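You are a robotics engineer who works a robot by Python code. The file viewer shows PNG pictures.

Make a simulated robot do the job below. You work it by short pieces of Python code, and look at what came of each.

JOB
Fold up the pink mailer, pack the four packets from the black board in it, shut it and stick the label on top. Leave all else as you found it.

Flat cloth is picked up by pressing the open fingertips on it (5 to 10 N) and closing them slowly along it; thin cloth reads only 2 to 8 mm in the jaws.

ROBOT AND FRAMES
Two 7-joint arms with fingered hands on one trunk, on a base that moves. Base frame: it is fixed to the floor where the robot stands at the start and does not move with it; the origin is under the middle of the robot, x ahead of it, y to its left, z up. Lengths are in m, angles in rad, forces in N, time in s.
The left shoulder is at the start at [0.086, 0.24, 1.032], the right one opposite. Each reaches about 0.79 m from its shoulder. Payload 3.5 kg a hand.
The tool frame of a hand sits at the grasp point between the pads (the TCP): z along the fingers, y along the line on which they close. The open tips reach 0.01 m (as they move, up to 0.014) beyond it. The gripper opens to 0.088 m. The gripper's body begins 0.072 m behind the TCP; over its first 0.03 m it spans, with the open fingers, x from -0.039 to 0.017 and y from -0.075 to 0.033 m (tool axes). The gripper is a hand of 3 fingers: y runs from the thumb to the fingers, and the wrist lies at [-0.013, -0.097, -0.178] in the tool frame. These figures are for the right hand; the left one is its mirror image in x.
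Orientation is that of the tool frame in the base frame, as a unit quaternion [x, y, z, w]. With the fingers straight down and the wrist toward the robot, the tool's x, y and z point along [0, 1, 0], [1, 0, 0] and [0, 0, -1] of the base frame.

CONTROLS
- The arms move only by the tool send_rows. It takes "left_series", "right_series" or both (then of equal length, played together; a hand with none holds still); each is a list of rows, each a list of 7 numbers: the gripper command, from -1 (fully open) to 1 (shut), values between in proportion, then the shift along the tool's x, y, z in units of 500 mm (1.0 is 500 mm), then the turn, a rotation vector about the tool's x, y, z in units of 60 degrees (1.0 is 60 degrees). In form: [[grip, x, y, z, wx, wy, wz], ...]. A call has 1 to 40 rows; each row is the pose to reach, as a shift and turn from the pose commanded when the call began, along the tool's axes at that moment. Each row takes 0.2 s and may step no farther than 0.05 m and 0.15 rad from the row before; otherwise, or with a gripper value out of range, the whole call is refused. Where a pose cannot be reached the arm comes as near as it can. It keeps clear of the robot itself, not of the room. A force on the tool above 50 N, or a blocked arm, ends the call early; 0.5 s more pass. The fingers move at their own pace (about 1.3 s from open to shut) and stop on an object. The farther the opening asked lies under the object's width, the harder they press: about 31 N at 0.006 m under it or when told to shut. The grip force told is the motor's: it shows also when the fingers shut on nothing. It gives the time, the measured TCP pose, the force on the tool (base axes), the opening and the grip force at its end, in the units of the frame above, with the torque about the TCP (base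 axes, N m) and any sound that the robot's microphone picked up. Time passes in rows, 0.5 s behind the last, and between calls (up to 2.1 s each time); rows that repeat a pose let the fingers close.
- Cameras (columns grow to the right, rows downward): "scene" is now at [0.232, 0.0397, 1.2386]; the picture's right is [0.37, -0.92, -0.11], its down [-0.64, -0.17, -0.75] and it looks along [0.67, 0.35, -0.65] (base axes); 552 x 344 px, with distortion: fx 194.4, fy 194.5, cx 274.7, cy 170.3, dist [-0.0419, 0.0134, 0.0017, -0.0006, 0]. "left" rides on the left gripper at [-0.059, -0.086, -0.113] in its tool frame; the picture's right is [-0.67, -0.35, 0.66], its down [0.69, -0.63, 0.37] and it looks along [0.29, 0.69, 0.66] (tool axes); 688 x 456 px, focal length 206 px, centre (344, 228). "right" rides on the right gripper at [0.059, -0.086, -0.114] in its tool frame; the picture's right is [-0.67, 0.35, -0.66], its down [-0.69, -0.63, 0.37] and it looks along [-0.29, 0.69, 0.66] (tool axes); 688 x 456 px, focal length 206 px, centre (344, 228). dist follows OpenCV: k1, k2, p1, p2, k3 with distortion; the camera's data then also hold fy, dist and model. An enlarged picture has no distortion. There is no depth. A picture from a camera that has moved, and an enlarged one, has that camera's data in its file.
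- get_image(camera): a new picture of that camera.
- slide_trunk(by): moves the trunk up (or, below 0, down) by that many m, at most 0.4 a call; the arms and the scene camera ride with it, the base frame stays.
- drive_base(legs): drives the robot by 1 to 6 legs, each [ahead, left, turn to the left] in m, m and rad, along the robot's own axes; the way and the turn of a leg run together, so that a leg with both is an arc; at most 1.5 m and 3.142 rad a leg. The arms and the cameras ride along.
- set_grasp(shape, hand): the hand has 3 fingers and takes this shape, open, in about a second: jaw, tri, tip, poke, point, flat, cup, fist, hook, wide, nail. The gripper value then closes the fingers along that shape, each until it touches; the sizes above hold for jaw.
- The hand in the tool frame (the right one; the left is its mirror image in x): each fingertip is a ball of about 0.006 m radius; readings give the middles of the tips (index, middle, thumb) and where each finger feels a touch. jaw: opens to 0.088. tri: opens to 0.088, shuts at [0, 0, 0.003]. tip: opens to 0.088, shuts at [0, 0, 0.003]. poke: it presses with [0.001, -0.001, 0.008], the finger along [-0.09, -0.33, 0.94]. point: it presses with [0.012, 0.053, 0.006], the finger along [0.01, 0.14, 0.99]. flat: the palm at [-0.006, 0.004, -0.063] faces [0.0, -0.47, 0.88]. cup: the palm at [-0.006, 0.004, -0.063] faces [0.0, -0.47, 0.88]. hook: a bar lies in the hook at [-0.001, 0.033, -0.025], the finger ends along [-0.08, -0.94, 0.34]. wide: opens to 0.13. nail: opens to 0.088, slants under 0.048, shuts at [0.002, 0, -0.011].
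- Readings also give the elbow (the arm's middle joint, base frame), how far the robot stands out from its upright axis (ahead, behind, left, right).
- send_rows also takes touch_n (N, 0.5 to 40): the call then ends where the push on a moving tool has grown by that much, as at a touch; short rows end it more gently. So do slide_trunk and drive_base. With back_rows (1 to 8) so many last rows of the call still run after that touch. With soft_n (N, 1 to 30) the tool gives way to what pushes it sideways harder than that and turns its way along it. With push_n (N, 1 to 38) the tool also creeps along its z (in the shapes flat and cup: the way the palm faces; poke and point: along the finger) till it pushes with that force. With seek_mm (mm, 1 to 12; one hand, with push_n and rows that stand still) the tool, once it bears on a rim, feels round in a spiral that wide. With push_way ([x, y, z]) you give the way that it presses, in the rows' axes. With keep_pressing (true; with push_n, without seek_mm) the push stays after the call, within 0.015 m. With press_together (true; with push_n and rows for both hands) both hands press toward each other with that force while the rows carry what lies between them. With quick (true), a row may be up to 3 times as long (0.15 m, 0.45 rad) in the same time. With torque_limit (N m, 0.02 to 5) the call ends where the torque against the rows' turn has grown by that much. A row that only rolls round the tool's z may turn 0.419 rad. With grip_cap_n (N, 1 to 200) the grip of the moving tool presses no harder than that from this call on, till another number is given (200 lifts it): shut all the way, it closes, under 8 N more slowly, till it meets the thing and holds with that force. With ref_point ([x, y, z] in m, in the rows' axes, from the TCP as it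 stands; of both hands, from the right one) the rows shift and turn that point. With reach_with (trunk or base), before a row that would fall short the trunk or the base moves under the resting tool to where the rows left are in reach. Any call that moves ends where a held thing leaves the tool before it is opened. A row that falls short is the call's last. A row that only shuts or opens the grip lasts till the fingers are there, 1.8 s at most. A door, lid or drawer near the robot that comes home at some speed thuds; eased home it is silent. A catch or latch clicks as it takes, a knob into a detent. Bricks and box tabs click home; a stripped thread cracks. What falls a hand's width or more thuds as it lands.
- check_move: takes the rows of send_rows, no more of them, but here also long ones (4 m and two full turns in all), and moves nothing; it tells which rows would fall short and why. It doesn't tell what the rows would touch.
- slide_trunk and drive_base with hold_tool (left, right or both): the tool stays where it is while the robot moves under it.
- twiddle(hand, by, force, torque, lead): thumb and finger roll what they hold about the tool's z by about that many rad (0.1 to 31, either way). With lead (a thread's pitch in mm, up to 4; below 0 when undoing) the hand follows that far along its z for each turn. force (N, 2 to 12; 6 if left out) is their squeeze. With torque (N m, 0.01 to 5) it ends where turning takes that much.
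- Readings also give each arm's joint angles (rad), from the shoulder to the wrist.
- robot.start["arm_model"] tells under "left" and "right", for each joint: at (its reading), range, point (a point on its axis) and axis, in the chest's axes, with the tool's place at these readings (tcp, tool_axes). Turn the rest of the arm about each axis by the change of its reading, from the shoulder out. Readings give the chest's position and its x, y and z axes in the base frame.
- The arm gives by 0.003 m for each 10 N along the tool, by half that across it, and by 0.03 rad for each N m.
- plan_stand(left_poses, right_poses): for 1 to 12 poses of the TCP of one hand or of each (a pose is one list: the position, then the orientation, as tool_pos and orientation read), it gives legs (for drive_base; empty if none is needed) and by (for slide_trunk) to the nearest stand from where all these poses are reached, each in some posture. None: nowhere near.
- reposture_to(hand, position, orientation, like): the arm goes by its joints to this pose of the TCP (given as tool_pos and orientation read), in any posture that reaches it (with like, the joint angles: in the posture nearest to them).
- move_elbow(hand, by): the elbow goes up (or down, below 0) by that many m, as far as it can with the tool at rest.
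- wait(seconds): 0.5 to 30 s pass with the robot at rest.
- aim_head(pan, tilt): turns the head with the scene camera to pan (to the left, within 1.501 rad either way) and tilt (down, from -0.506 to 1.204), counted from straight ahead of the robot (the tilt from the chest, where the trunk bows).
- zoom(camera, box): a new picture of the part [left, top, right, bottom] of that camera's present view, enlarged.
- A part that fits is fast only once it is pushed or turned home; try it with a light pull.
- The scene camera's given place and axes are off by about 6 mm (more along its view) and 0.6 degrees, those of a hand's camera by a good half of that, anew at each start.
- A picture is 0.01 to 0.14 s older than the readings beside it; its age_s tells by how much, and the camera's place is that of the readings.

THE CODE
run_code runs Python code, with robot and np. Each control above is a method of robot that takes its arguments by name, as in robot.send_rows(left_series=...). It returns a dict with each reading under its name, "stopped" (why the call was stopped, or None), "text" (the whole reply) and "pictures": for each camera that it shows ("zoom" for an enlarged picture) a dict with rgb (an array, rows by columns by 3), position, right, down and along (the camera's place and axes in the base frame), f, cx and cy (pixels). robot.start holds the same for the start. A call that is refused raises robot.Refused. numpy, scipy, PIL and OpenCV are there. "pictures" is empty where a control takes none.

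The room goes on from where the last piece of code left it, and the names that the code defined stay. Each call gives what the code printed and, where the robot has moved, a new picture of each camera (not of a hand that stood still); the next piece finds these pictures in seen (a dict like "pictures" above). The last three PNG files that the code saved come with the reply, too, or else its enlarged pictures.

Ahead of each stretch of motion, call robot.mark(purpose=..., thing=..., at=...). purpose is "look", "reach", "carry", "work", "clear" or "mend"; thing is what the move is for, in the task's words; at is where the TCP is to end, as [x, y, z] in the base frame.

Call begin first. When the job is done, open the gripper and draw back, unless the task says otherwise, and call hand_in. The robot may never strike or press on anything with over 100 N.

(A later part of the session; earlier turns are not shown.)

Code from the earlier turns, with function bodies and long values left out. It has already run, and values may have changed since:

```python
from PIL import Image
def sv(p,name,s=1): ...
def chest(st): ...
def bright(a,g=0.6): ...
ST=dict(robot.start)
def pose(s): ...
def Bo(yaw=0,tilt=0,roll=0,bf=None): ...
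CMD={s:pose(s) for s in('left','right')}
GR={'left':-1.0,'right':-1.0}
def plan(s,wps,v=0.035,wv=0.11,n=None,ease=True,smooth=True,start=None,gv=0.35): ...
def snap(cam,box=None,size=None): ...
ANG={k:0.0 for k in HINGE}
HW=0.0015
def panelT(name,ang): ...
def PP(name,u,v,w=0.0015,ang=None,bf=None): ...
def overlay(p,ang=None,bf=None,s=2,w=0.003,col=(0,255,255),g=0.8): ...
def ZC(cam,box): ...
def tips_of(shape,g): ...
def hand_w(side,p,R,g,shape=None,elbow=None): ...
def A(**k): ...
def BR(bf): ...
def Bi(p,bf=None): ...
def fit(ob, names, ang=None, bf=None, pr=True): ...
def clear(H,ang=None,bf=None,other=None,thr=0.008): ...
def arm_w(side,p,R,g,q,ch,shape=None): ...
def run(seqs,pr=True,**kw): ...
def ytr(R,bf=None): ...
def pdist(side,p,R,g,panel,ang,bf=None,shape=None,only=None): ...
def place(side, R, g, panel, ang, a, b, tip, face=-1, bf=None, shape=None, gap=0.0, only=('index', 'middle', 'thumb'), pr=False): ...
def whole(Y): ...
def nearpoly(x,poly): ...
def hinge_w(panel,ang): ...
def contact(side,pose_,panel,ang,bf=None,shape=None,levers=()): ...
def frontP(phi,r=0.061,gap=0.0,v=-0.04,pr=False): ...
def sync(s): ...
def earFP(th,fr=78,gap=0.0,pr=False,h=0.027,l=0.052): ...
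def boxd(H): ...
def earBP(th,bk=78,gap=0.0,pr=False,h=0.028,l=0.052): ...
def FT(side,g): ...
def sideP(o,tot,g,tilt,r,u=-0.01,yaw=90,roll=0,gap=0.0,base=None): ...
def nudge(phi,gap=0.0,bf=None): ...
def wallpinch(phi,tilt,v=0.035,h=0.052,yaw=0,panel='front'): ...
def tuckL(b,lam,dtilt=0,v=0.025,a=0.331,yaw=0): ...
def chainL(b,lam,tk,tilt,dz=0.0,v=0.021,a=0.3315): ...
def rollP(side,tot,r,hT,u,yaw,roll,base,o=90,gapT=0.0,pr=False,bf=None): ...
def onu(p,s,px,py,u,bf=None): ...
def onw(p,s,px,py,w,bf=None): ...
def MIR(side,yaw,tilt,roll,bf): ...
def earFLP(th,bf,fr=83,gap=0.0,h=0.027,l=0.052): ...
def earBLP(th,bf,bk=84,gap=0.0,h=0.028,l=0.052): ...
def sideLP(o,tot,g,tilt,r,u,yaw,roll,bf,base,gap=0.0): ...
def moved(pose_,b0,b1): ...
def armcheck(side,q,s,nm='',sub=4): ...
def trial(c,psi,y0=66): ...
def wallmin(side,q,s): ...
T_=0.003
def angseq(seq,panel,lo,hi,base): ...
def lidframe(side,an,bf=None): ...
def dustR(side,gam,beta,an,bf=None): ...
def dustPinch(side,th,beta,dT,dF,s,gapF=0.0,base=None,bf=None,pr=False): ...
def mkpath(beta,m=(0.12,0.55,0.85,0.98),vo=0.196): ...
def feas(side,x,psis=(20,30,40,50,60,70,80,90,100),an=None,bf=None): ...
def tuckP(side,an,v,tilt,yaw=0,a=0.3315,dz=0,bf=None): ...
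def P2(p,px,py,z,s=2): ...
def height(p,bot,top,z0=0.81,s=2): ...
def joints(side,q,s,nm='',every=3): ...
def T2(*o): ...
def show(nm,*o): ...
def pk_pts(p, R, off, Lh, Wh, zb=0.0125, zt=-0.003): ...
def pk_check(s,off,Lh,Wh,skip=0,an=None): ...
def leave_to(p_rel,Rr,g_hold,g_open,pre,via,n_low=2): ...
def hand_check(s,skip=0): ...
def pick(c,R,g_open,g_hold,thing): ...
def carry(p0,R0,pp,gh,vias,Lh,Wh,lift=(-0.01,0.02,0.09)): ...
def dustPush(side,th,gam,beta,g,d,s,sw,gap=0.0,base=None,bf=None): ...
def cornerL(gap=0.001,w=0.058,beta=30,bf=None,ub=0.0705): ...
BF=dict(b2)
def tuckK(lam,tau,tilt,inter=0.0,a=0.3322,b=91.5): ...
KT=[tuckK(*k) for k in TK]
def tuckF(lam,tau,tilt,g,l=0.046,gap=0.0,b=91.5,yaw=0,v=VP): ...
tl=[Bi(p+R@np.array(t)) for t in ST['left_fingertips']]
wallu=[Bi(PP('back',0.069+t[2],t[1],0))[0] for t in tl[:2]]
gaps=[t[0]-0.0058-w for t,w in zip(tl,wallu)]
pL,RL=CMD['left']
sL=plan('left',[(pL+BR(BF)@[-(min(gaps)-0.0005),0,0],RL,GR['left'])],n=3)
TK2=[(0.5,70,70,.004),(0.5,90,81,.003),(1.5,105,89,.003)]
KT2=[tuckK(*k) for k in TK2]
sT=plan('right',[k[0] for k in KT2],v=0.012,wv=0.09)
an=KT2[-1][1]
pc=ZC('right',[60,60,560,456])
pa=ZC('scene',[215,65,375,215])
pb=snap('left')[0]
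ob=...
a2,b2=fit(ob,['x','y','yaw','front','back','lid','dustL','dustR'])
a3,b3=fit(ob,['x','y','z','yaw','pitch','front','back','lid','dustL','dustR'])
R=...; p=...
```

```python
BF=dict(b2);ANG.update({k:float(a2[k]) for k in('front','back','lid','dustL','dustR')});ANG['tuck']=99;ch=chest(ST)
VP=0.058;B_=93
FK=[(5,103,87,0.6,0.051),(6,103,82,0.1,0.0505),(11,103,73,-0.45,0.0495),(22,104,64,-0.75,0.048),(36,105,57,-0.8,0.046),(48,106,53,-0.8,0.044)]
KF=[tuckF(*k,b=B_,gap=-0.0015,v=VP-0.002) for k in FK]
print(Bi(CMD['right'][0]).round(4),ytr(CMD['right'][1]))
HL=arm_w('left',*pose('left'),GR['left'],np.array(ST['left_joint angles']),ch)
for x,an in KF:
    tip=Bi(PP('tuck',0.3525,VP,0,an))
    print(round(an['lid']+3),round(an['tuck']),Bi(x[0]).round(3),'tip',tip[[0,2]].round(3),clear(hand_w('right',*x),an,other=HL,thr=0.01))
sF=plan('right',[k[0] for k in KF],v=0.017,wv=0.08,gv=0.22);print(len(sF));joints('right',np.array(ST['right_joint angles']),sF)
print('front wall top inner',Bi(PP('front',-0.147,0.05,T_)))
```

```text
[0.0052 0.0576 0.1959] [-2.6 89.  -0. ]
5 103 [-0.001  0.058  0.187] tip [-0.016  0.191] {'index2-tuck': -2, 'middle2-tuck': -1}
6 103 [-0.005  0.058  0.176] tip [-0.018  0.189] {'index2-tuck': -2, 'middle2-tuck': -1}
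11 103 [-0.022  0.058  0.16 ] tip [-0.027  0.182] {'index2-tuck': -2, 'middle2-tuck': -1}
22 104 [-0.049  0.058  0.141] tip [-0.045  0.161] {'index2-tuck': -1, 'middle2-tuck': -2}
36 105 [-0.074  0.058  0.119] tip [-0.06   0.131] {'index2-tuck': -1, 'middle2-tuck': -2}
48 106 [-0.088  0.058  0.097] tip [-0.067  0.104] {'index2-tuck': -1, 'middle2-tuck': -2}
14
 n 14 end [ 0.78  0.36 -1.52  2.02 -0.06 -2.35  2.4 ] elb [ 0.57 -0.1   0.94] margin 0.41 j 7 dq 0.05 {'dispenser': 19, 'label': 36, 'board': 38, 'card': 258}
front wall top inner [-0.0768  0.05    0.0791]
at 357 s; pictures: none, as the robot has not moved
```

```python
def quant(s,g0,th=0.08):
    out=[];g=g0;gl=s[-1][2]
    for p,R,x in s:
        if abs(x-g)>=th: g=gl if abs(gl-x)<th else x
        out.append((p,R,g))
    return out
sF=quant(sF,1.0);print([round(float(x[2]),2) for x in sF])
robot.mark(purpose='work',thing='lid of the pink mailer',at=sF[-1][0].tolist())
r=run({'right':sF})
an=KF[-1][1];ANG.update(lid=an['lid'],tuck=an['tuck'])
pc=ZC('right',[60,60,560,456]); Image.fromarray(overlay(pc,s=2,w=0)).save('boxr.png')
pa=ZC('scene',[215,95,375,215]); Image.fromarray(overlay(pa,s=2,w=0)).save('box.png')
pb=ZC('left',[300,120,688,456]); Image.fromarray(overlay(pb,s=2,w=0)).save('boxl.png')
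p,R=pose('right');print([Bi(p+R@np.array(t)).round(4) for t in ST['right_fingertips']])
```

```text
[1.0, 0.73, 0.52, 0.31, 0.1, -0.11, -0.33, -0.51, -0.66, -0.8, -0.8, -0.8, -0.8, -0.8]
t 360.6 stopped: None
  left [0.6649, 0.3295, 0.8588] F [1.2, 0.9, 0.1] M [0.01, -0.02, 0.06] w 0.0667 0.1 elb [0.316, 0.4602, 0.9803] q [0.86, 0.44, -0.55, 1.0, 2.26, -1.35, 0.16]
  right [0.5685, 0.2267, 0.8977] F [-1.1, -1.6, 0.3] M [0.02, 0.0, -0.01] w 0.079 0.2 elb [0.5707, -0.1008, 0.9315] q [0.75, 0.36, -1.52, 2.04, -0.11, -2.34, 2.37]
  | left_touch: [[-0.0065, 0.0361, 0.0061], -, -]
  | right joints allow a turn about the tool's z of: [0.873, -2.443]
  | stops so far: 1
[array([-0.0605,  0.0637,  0.1314]), array([-0.0601,  0.0492,  0.1325]), array([-0.1154,  0.0582,  0.0601])]
at 361 s; pictures: scene, right, boxr.png, box.png, boxl.png
```

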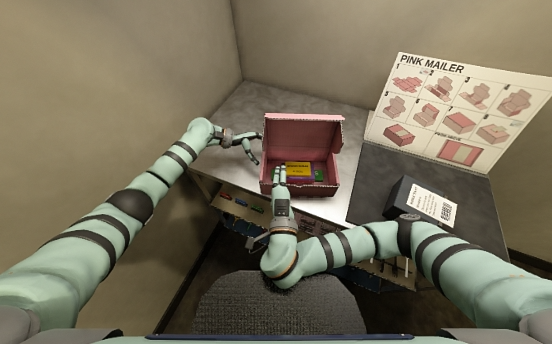

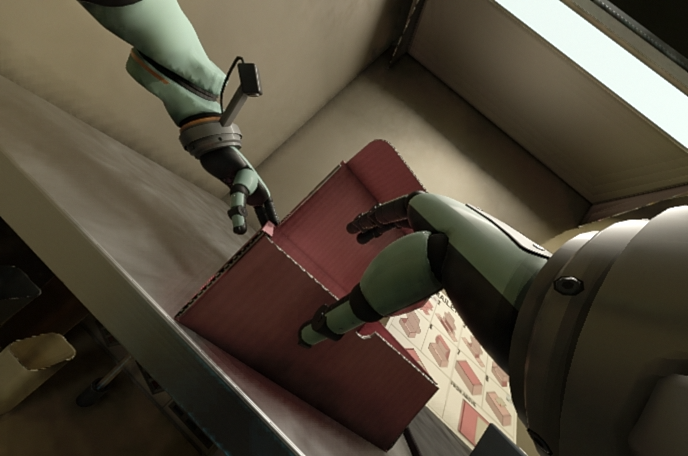

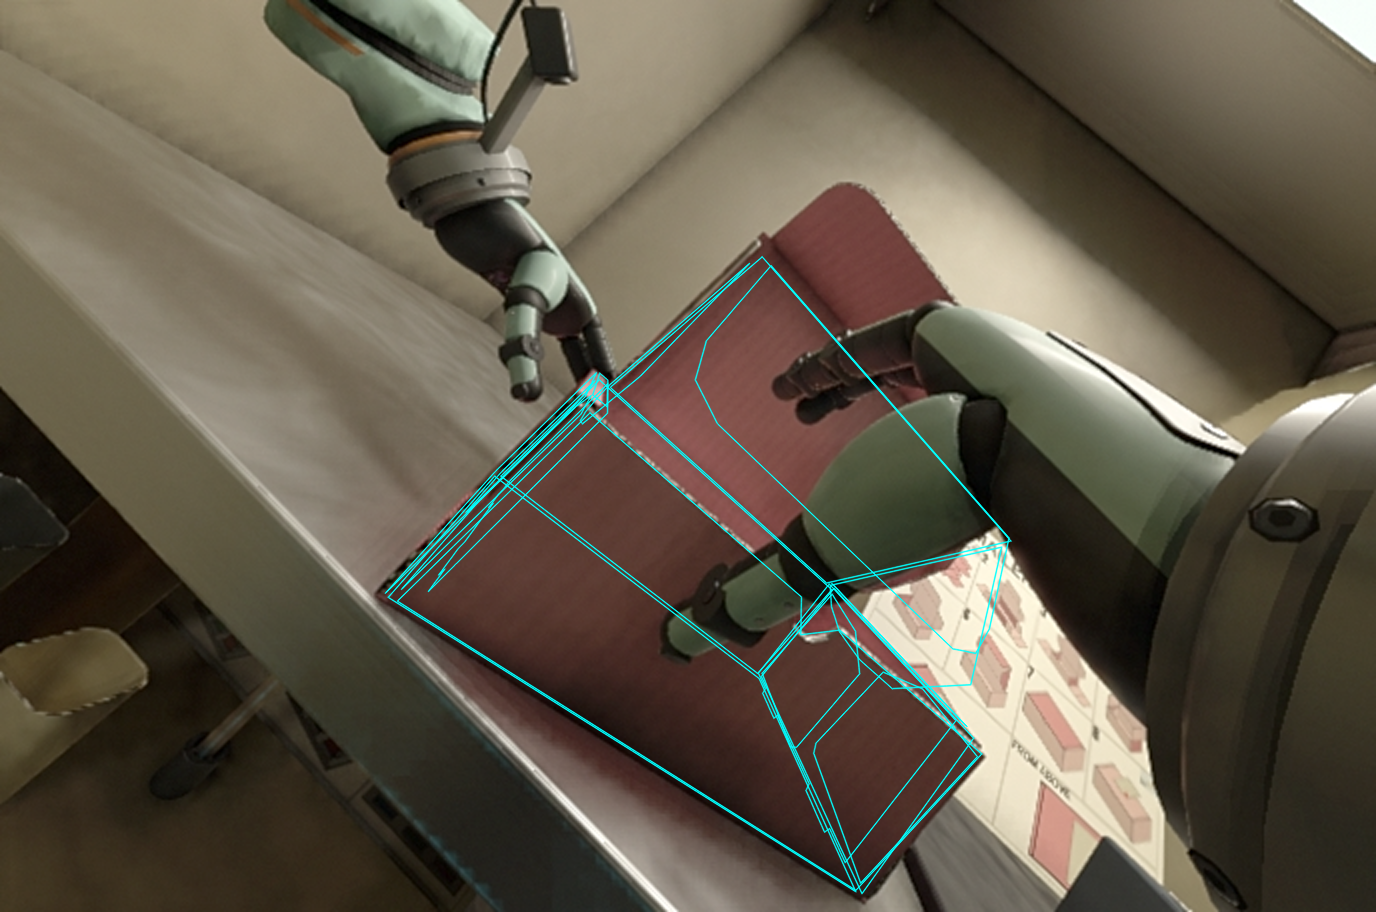

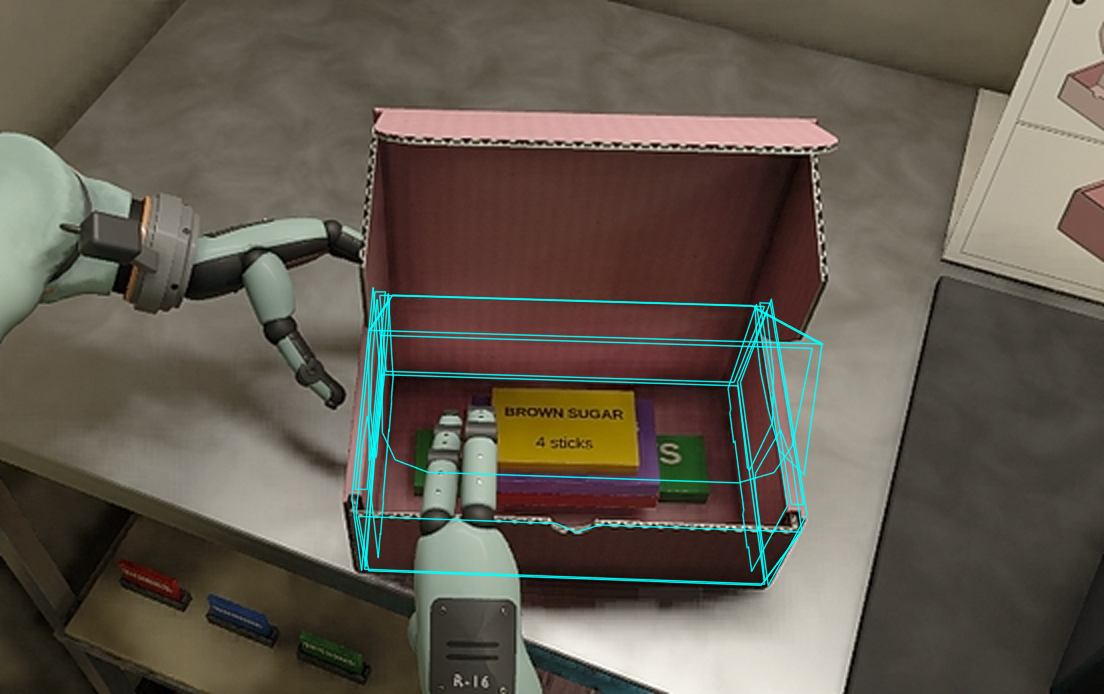

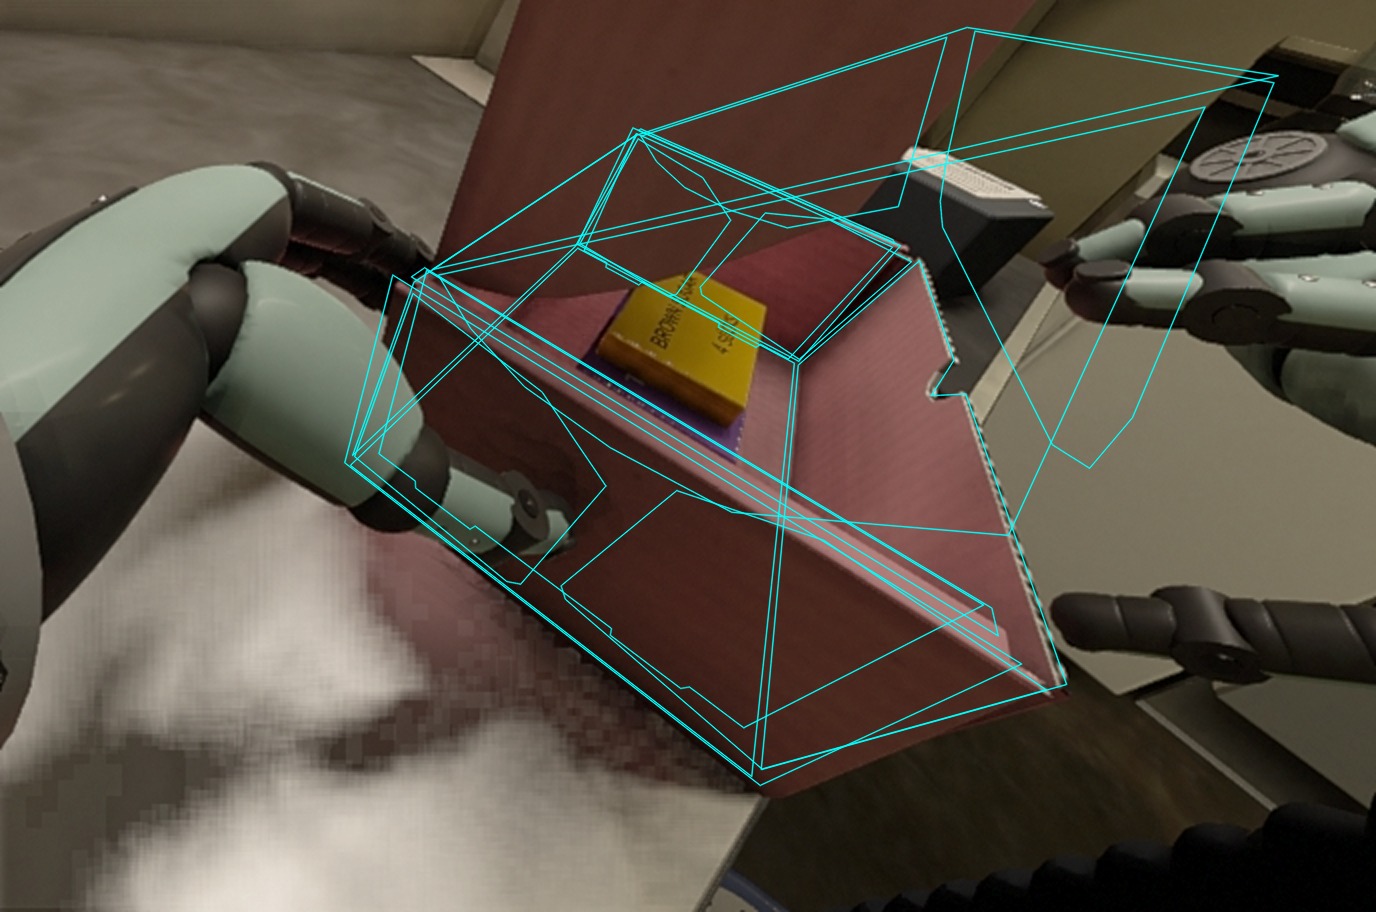

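```python
pa2=ZC('scene',[245,100,360,205]); sv(bright(pa2['rgb'],0.7),'a.png',2)
pc2=ZC('right',[160,120,460,456]); sv(bright(pc2['rgb'],0.6),'c.png',2)
pb2=snap('left')[0]; sv(bright(pb2['rgb'],0.6),'b.png',2)
```

```text
at 361 s; pictures: a.png, c.png, b.png
```

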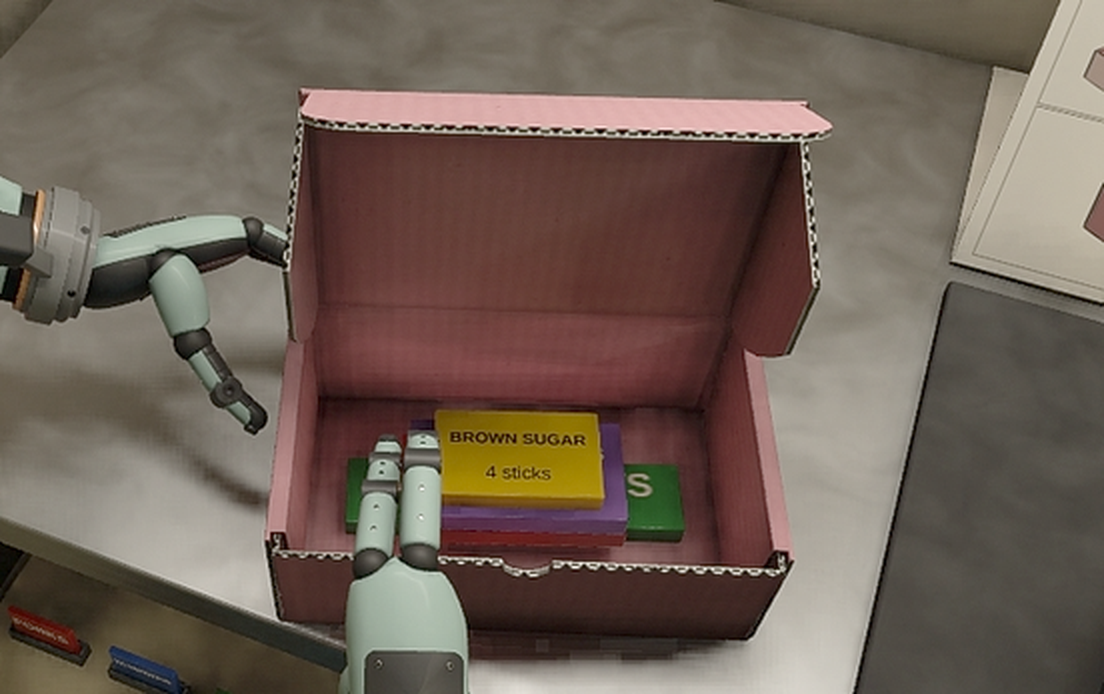

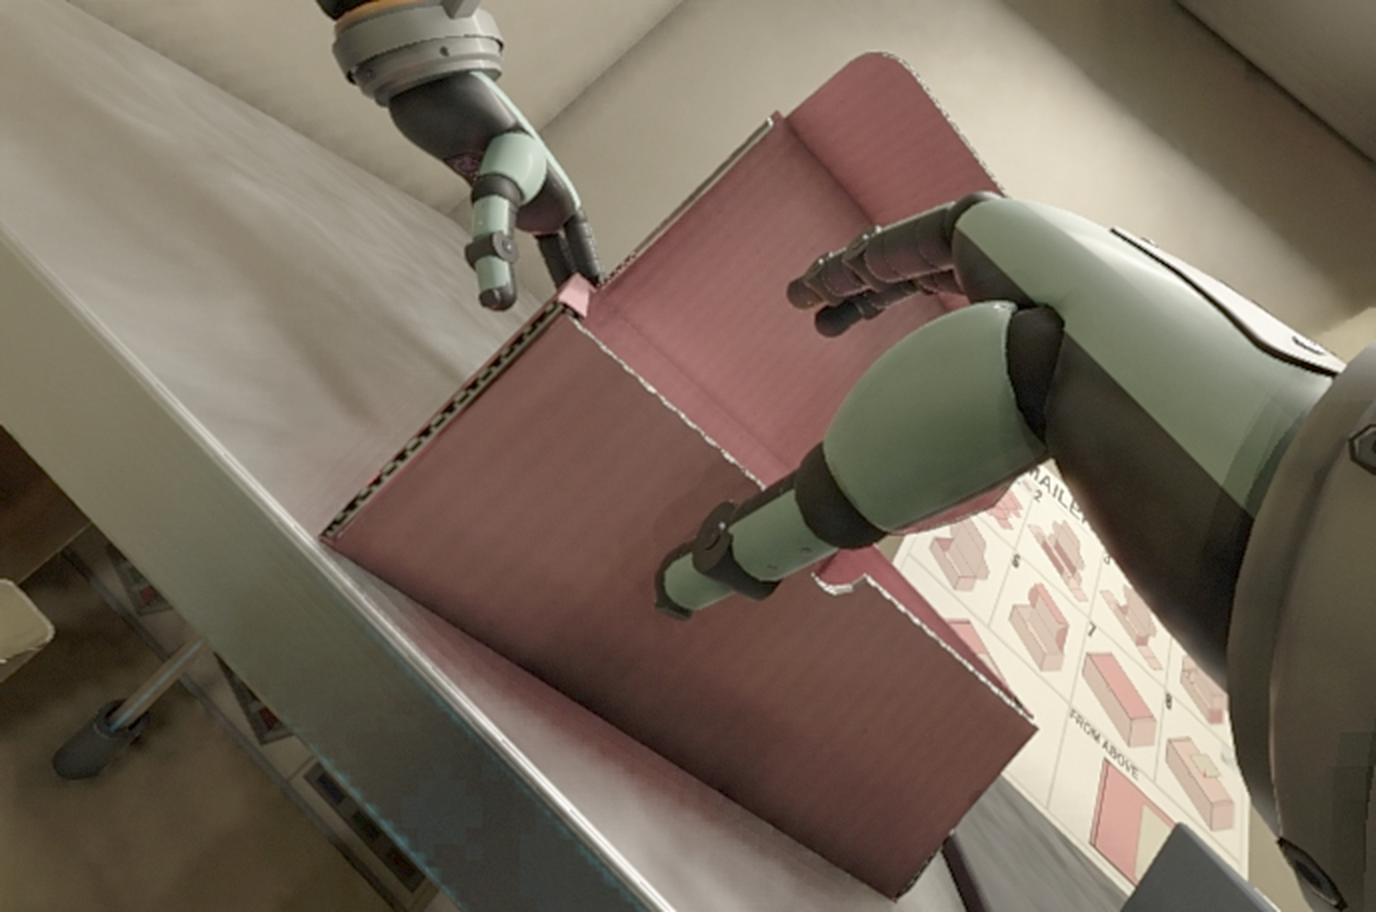

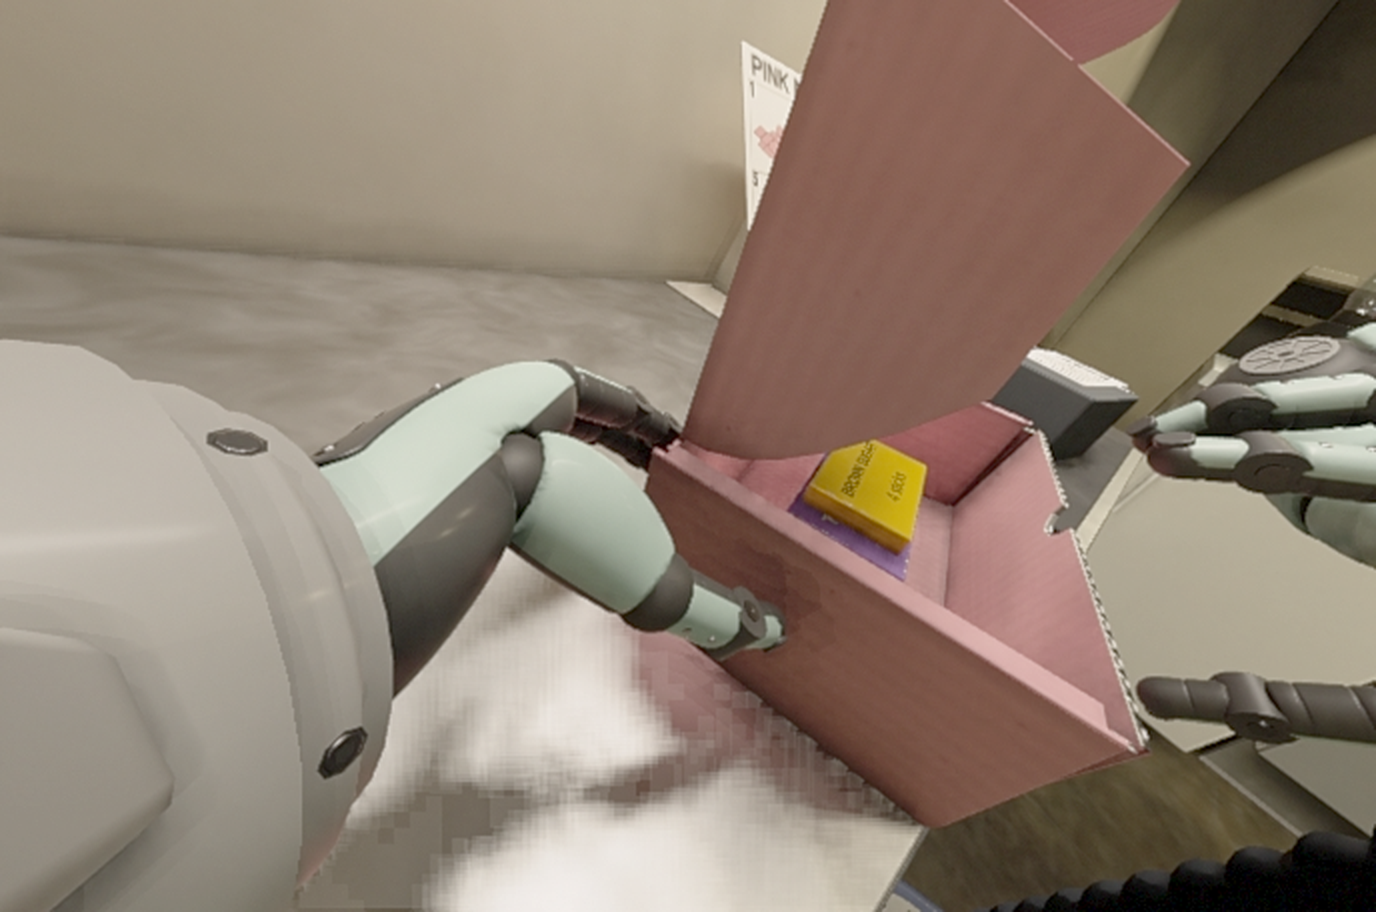

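```python
sv(pa2,'a.png',2);sv(pc2,'c.png',2);sv(pb2,'b.png',2)
```

```text
at 361 s; pictures: a.png, c.png, b.png
```

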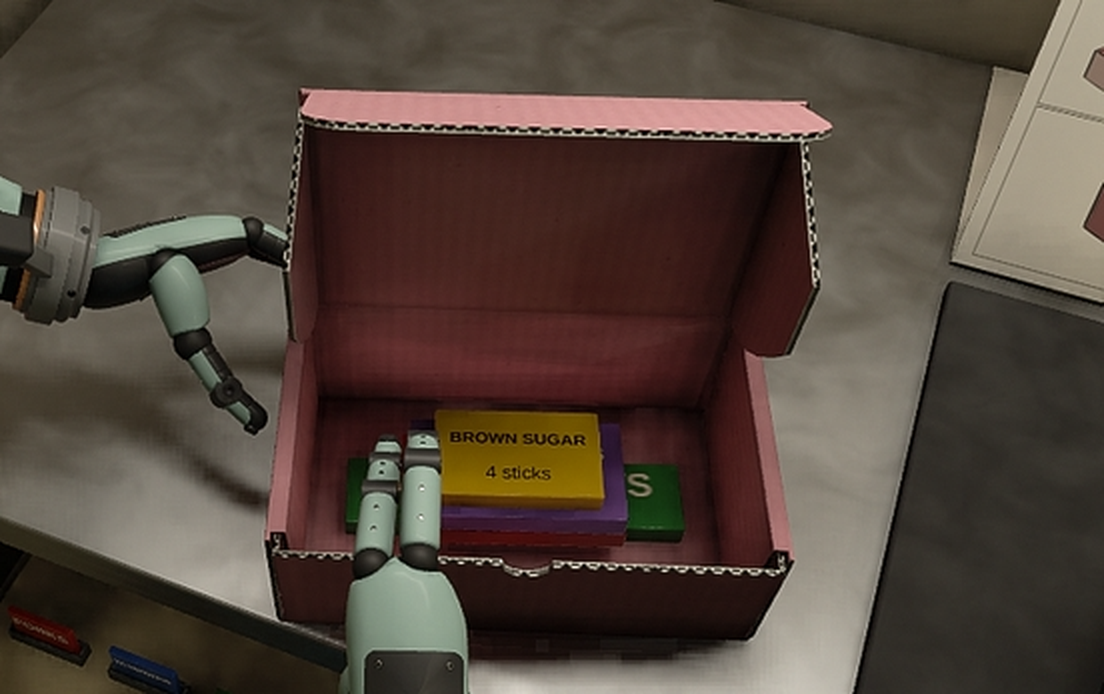

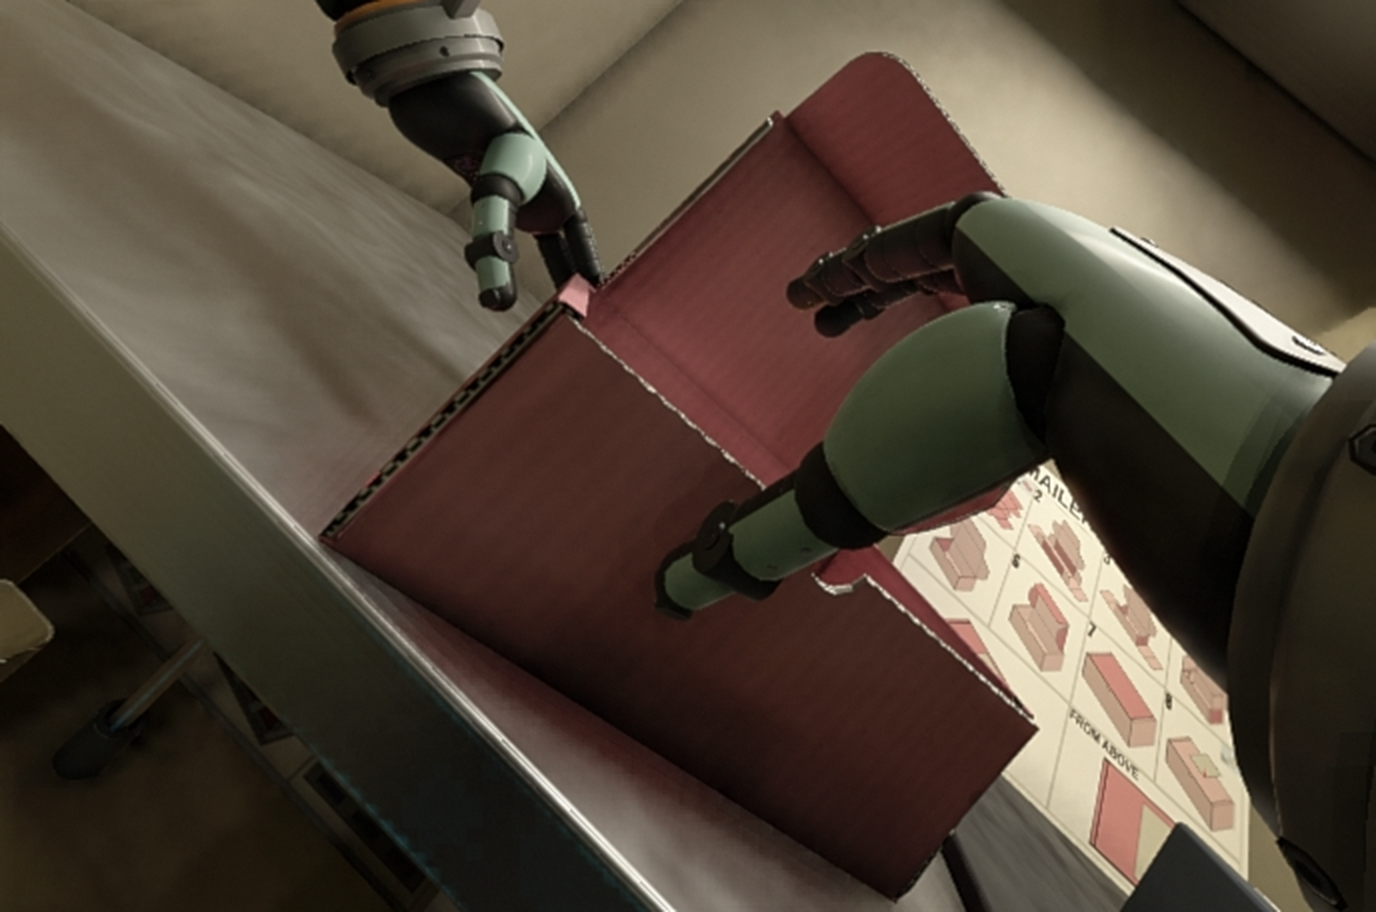

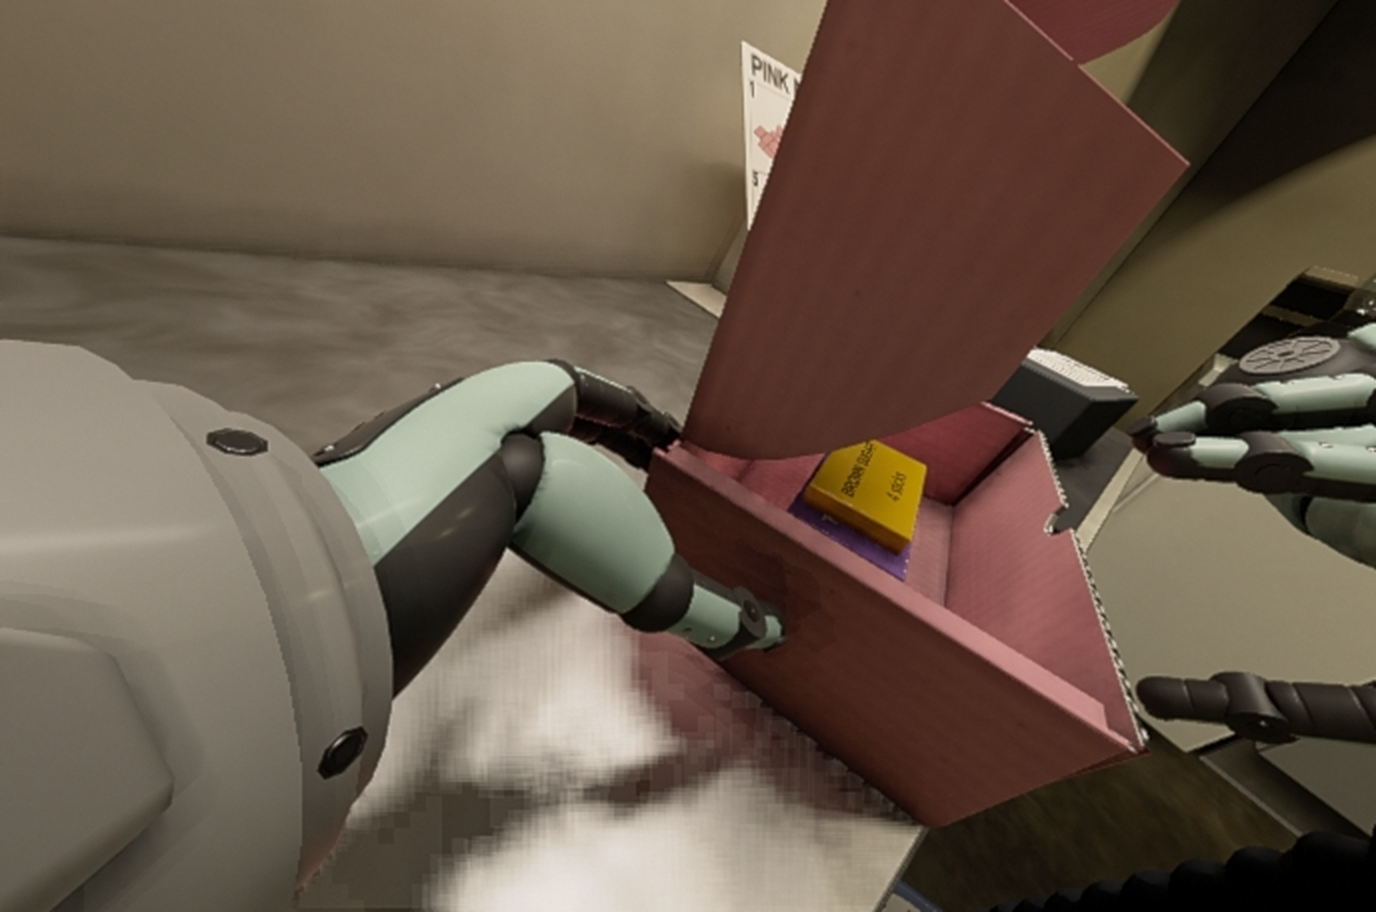

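```python
ob=[(pa2,2,'lid',0.28,0.102,0.0,301,91),(pa2,2,'lid',0.28,-0.102,0.0,806,102),
(pa2,2,'front',-0.147,0.1095,0.0015,275,553),(pa2,2,'front',-0.147,-0.1095,0.0015,785,572),
(pa2,2,'front',-0.069,0.1095,0.0,280,618),(pa2,2,'front',-0.069,-0.1095,0.0,750,638),
(pa2,2,'dustR',0.25,-0.1705,0.0015,818,285),
(pa2,2,'tuck',0.3525,0.075,0.0015,345,126),(pa2,2,'tuck',0.3525,-0.075,0.0015,780,138),
(pc2,2,'front',-0.069,0.1095,0.0,320,540),(pc2,2,'front',-0.147,0.1095,0.0015,566,315),(pc2,2,'front',-0.147,-0.1095,0.0015,1034,726),(pc2,2,'front',-0.069,-0.1095,0,897,898),(pc2,2,'lid',0.28,0.102,0.0015,777,113),
(pc2,2,'tuck',0.346,0.091,0.0015,870,51),
(pb2,2,'dustL',0.25,0.1705,0.0015,1188,163),(pb2,2,'front',-0.147,0.1095,0.0015,1145,745)]
a,b=fit(ob,['x','y','yaw','front','back','lid','tuck','dustL','dustR'],A(lid=0,tuck=52))
Image.fromarray(overlay(pa2,a,b)).save('a.png');Image.fromarray(overlay(pc2,a,b)).save('c.png');Image.fromarray(overlay(pb2,a,b)).save('b.png')
```

```text
{'front': 85.5, 'back': 90.4, 'lid': 1.0, 'tuck': 56.6, 'dustL': 85.8, 'dustR': 86.2} {'c': array([0.6701, 0.213 , 0.8   ]), 'yaw': np.float64(25.2801)} res mm [1.4 2.4 0.3 1.5 4.8 6.6 1.1 5.2 0.8 3.7 0.3 3.5 5.2 2.5 3.8 2.1 1.6]
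at 361 s; pictures: a.png, c.png, b.png
```

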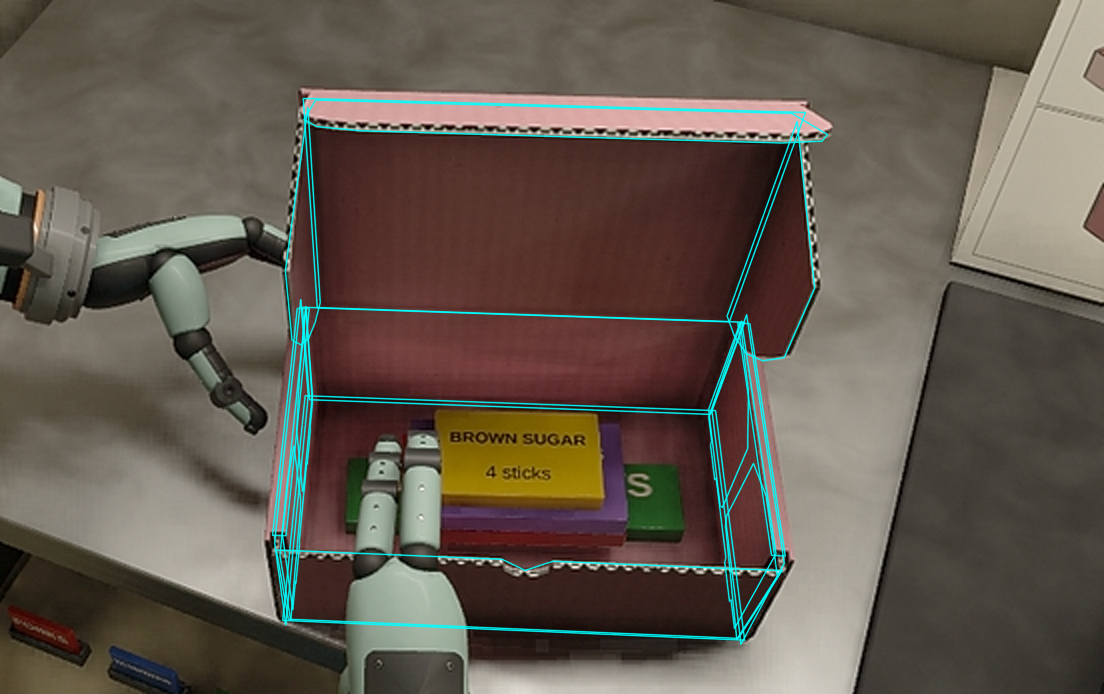

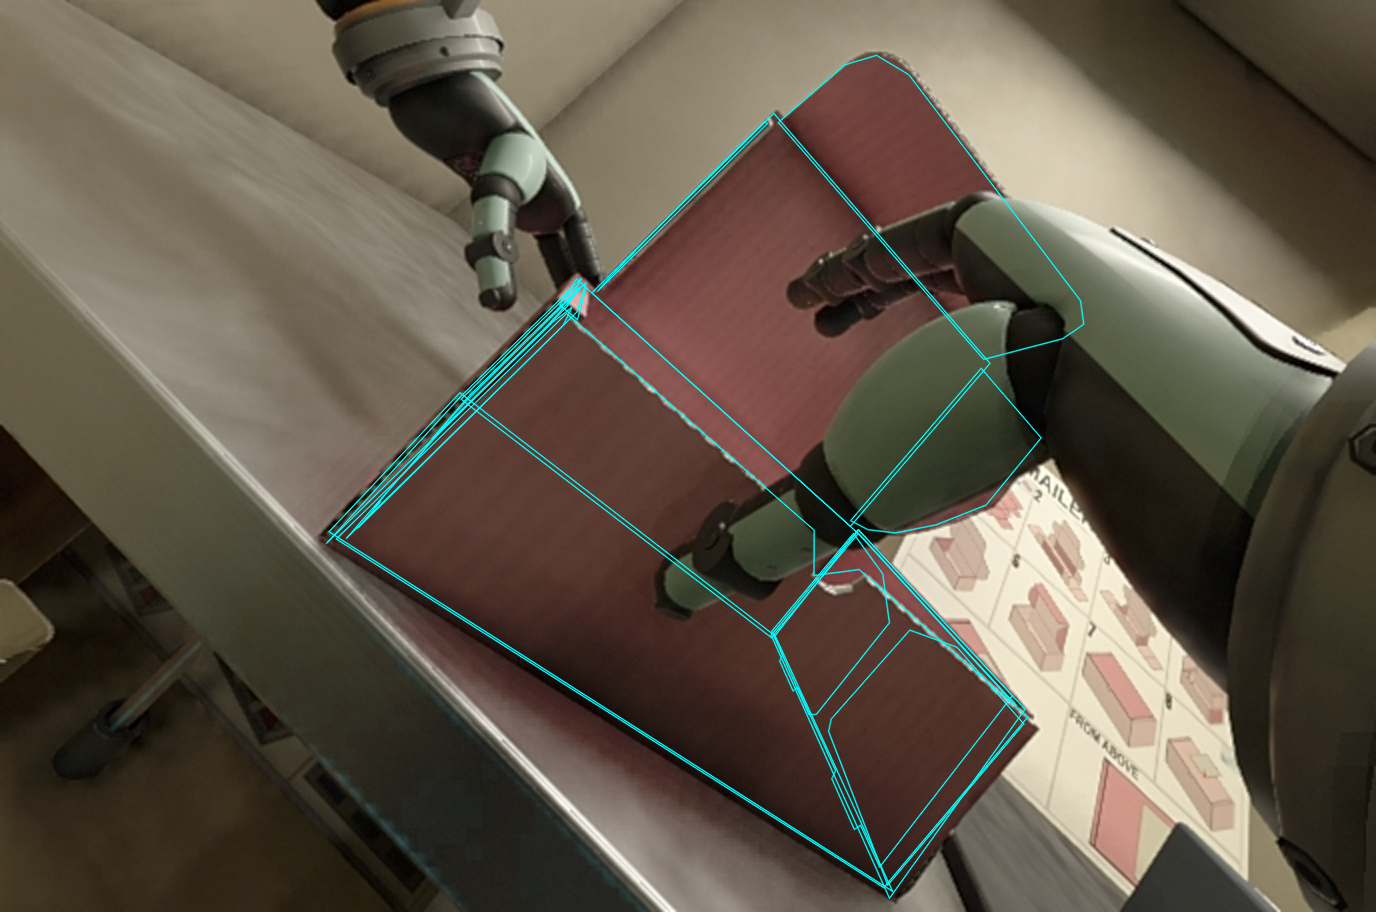

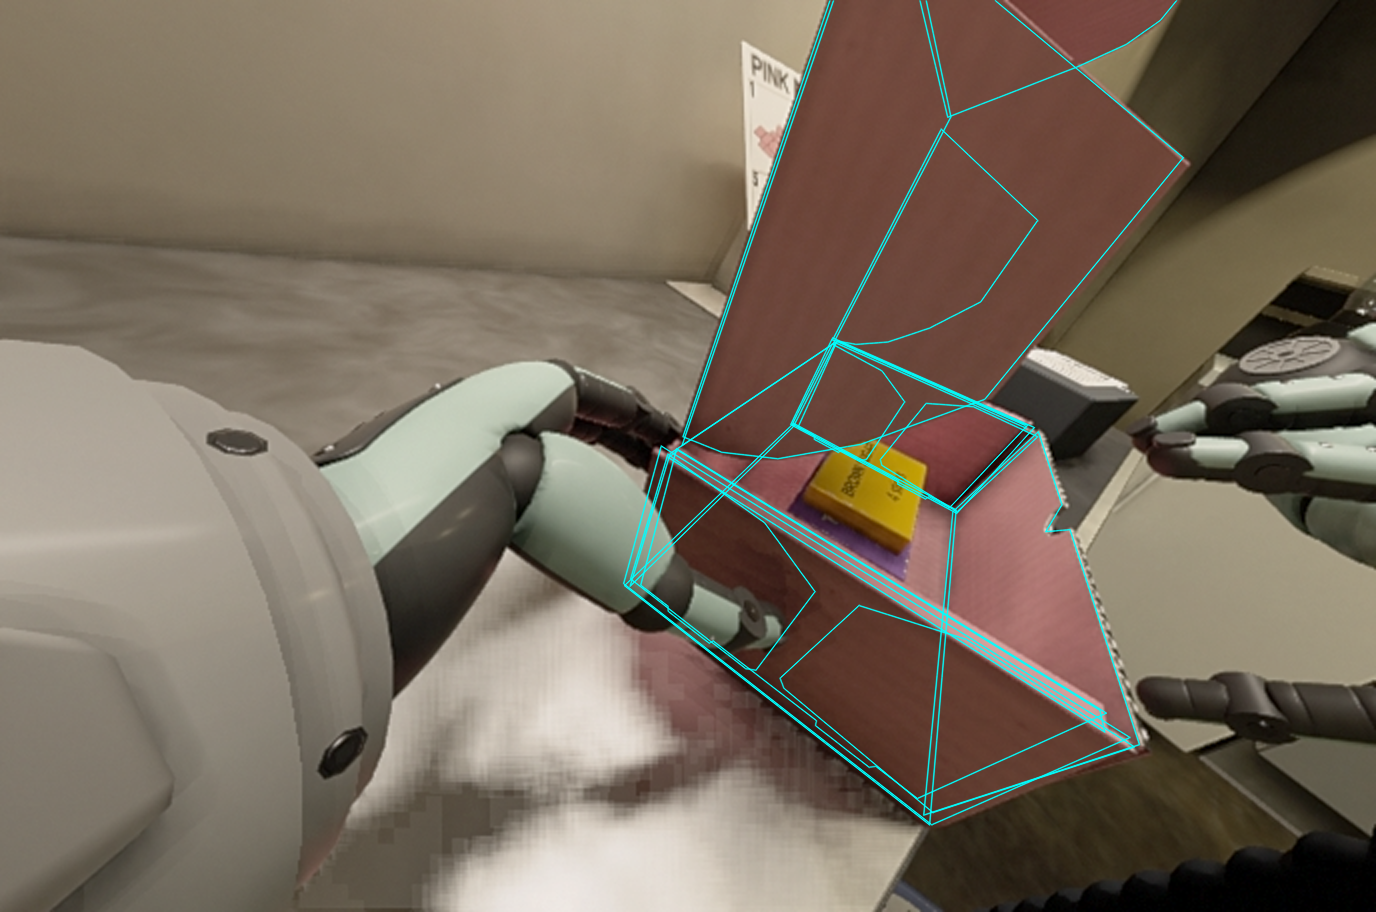

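```python
ANG.update(a);BF.update(b)
from scipy.optimize import brentq
def LT(lam,tau,base=None):
    an=dict(base or ANG);an['lid']=lam-(an['back']-90);an['tuck']=tau;return an
def vp(lam,tau,l,g=-0.38,v=0.06,tmin=-15,gapT=0.0,gapF=0.0,yaw=0,bf=None,pr=False):
    an=LT(lam,tau);Th=tips_of('jaw',g)[2]
    def at(t):
        R=Bo(yaw,t,0,bf);return place('right',R,g,'tuck',an,0.28+l,v,Th,bf=bf,gap=gapT,only=('thumb',))
    def f(t):
        p,R,_=at(t);X=Bi(p+R@FT('right',g),bf);Rp,tt=panelT('lid',an);L=(X-tt)@Rp
        d=pdist('right',p,R,g,'lid',an,bf,only=('index','middle'))[0]
        return (d if L[2]<HW else -0.02)-gapF
    ts=np.arange(60,tmin-0.1,-1.0);t=tmin
    for x in ts:
        if f(x)<=0: t=x;break
    if t>tmin and t<60: t=brentq(f,t,t+1,xtol=0.05)
    P=at(t)
    if pr: print(lam,tau,'tilt',round(t,1),'gapF',round(f(t)+gapF,4),'tcp',Bi(P[0],bf).round(3),'thumb',Bi(P[0]+P[1]@Th,bf).round(3),'tip',Bi(PP('tuck',0.3525,0,0,an,bf),bf).round(3),'\n     ',contact('right',P,'tuck',an,bf),'|',contact('right',P,'lid',an,bf))
    return P,an
KEY=[(1.4,56.6,0.054),(8,62,0.054),(16,69,0.053),(24,77,0.052),(32,86,0.051),(41,95,0.05),(50,102,0.048),(58,106,0.047),(65,106,0.046)]
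KP=[vp(*k,pr=True) for k in KEY]
print(ST['right_joint angles'],GR,CMD['right'][0])
```

```text
1.4 56.6 tilt 60.0 gapF -0.02 tcp [0.042 0.06  0.283] thumb [0.025 0.06  0.251] tip [0.004 0.    0.252] 
      thumb2[3] at [0.352 0.062] N [-0.45  0.   -0.89] levers [] | thumb2[6] at [0.28 0.06] N [ 0.72  0.   -0.69] levers []
8 62 tilt -15 gapF 0.0146 tcp [0.037 0.06  0.229] thumb [0.002 0.06  0.236] tip [-0.018 -0.     0.237] 
      thumb2[6] at [0.334 0.06 ] N [-0.34  0.   -0.94] levers [] | index2[6] at [0.28  0.065] N [-0.97  0.   -0.26] levers []
16 69 tilt -15 gapF 0.0072 tcp [0.015 0.06  0.211] thumb [-0.021  0.06   0.219] tip [-0.04   0.     0.215] 
      thumb2[6] at [0.333 0.06 ] N [-0.09  0.   -1.  ] levers [] | index2[6] at [0.268 0.065] N [-0.96  0.   -0.28] levers []
24 77 tilt -13.9 gapF 0.0 tcp [-0.002  0.06   0.191] thumb [-0.038  0.06   0.198] tip [-0.057  0.     0.189] 
      thumb2[6] at [0.332 0.06 ] N [ 0.19  0.   -0.98] levers [] | index2[6] at [0.254 0.065] N [-0.91  0.   -0.41] levers []
32 86 tilt -4.2 gapF 0.0 tcp [-0.014  0.06   0.174] thumb [-0.051  0.06   0.175] tip [-0.067 -0.     0.159] 
      thumb2[6] at [0.331 0.06 ] N [ 0.47  0.   -0.88] levers [] | index2[6] at [0.247 0.065] N [-0.85  0.   -0.53] levers []
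41 95 tilt 4.9 gapF 0.0 tcp [-0.023  0.06   0.154] thumb [-0.059  0.06   0.149] tip [-0.071  0.     0.129] 
      thumb2[6] at [0.33 0.06] N [ 0.72  0.   -0.69] levers [] | index2[6] at [0.239 0.065] N [-0.75  0.   -0.66] levers []
50 102 tilt 11.4 gapF 0.0 tcp [-0.027  0.06   0.135] thumb [-0.063  0.06   0.126] tip [-0.069 -0.     0.102] 
      thumb2[6] at [0.328 0.06 ] N [ 0.88  0.   -0.47] levers [] | index2[6] at [0.231 0.065] N [-0.64  0.   -0.77] levers []
58 106 tilt 17.8 gapF 0.0 tcp [-0.03   0.06   0.119] thumb [-0.065  0.06   0.107] tip [-0.066 -0.     0.08 ] 
      thumb2[6] at [0.327 0.06 ] N [ 0.96  0.   -0.28] levers [] | index2[6] at [0.227 0.065] N [-0.53  0.   -0.85] levers []
65 106 tilt 23.6 gapF 0.0 tcp [-0.034  0.06   0.107] thumb [-0.067  0.06   0.091] tip [-0.065 -0.     0.064] 
      thumb2[6] at [0.326 0.06 ] N [ 0.99  0.   -0.16] levers [] | index2[6] at [0.226 0.065] N [-0.42  0.   -0.91] levers []
[0.754, 0.361, -1.515, 2.039, -0.106, -2.337, 2.365] {'left': np.float64(-0.5388489794528222), 'right': np.float64(-0.8)} [0.5698 0.2268 0.8969]
at 361 s; pictures: none, as the robot has not moved
```

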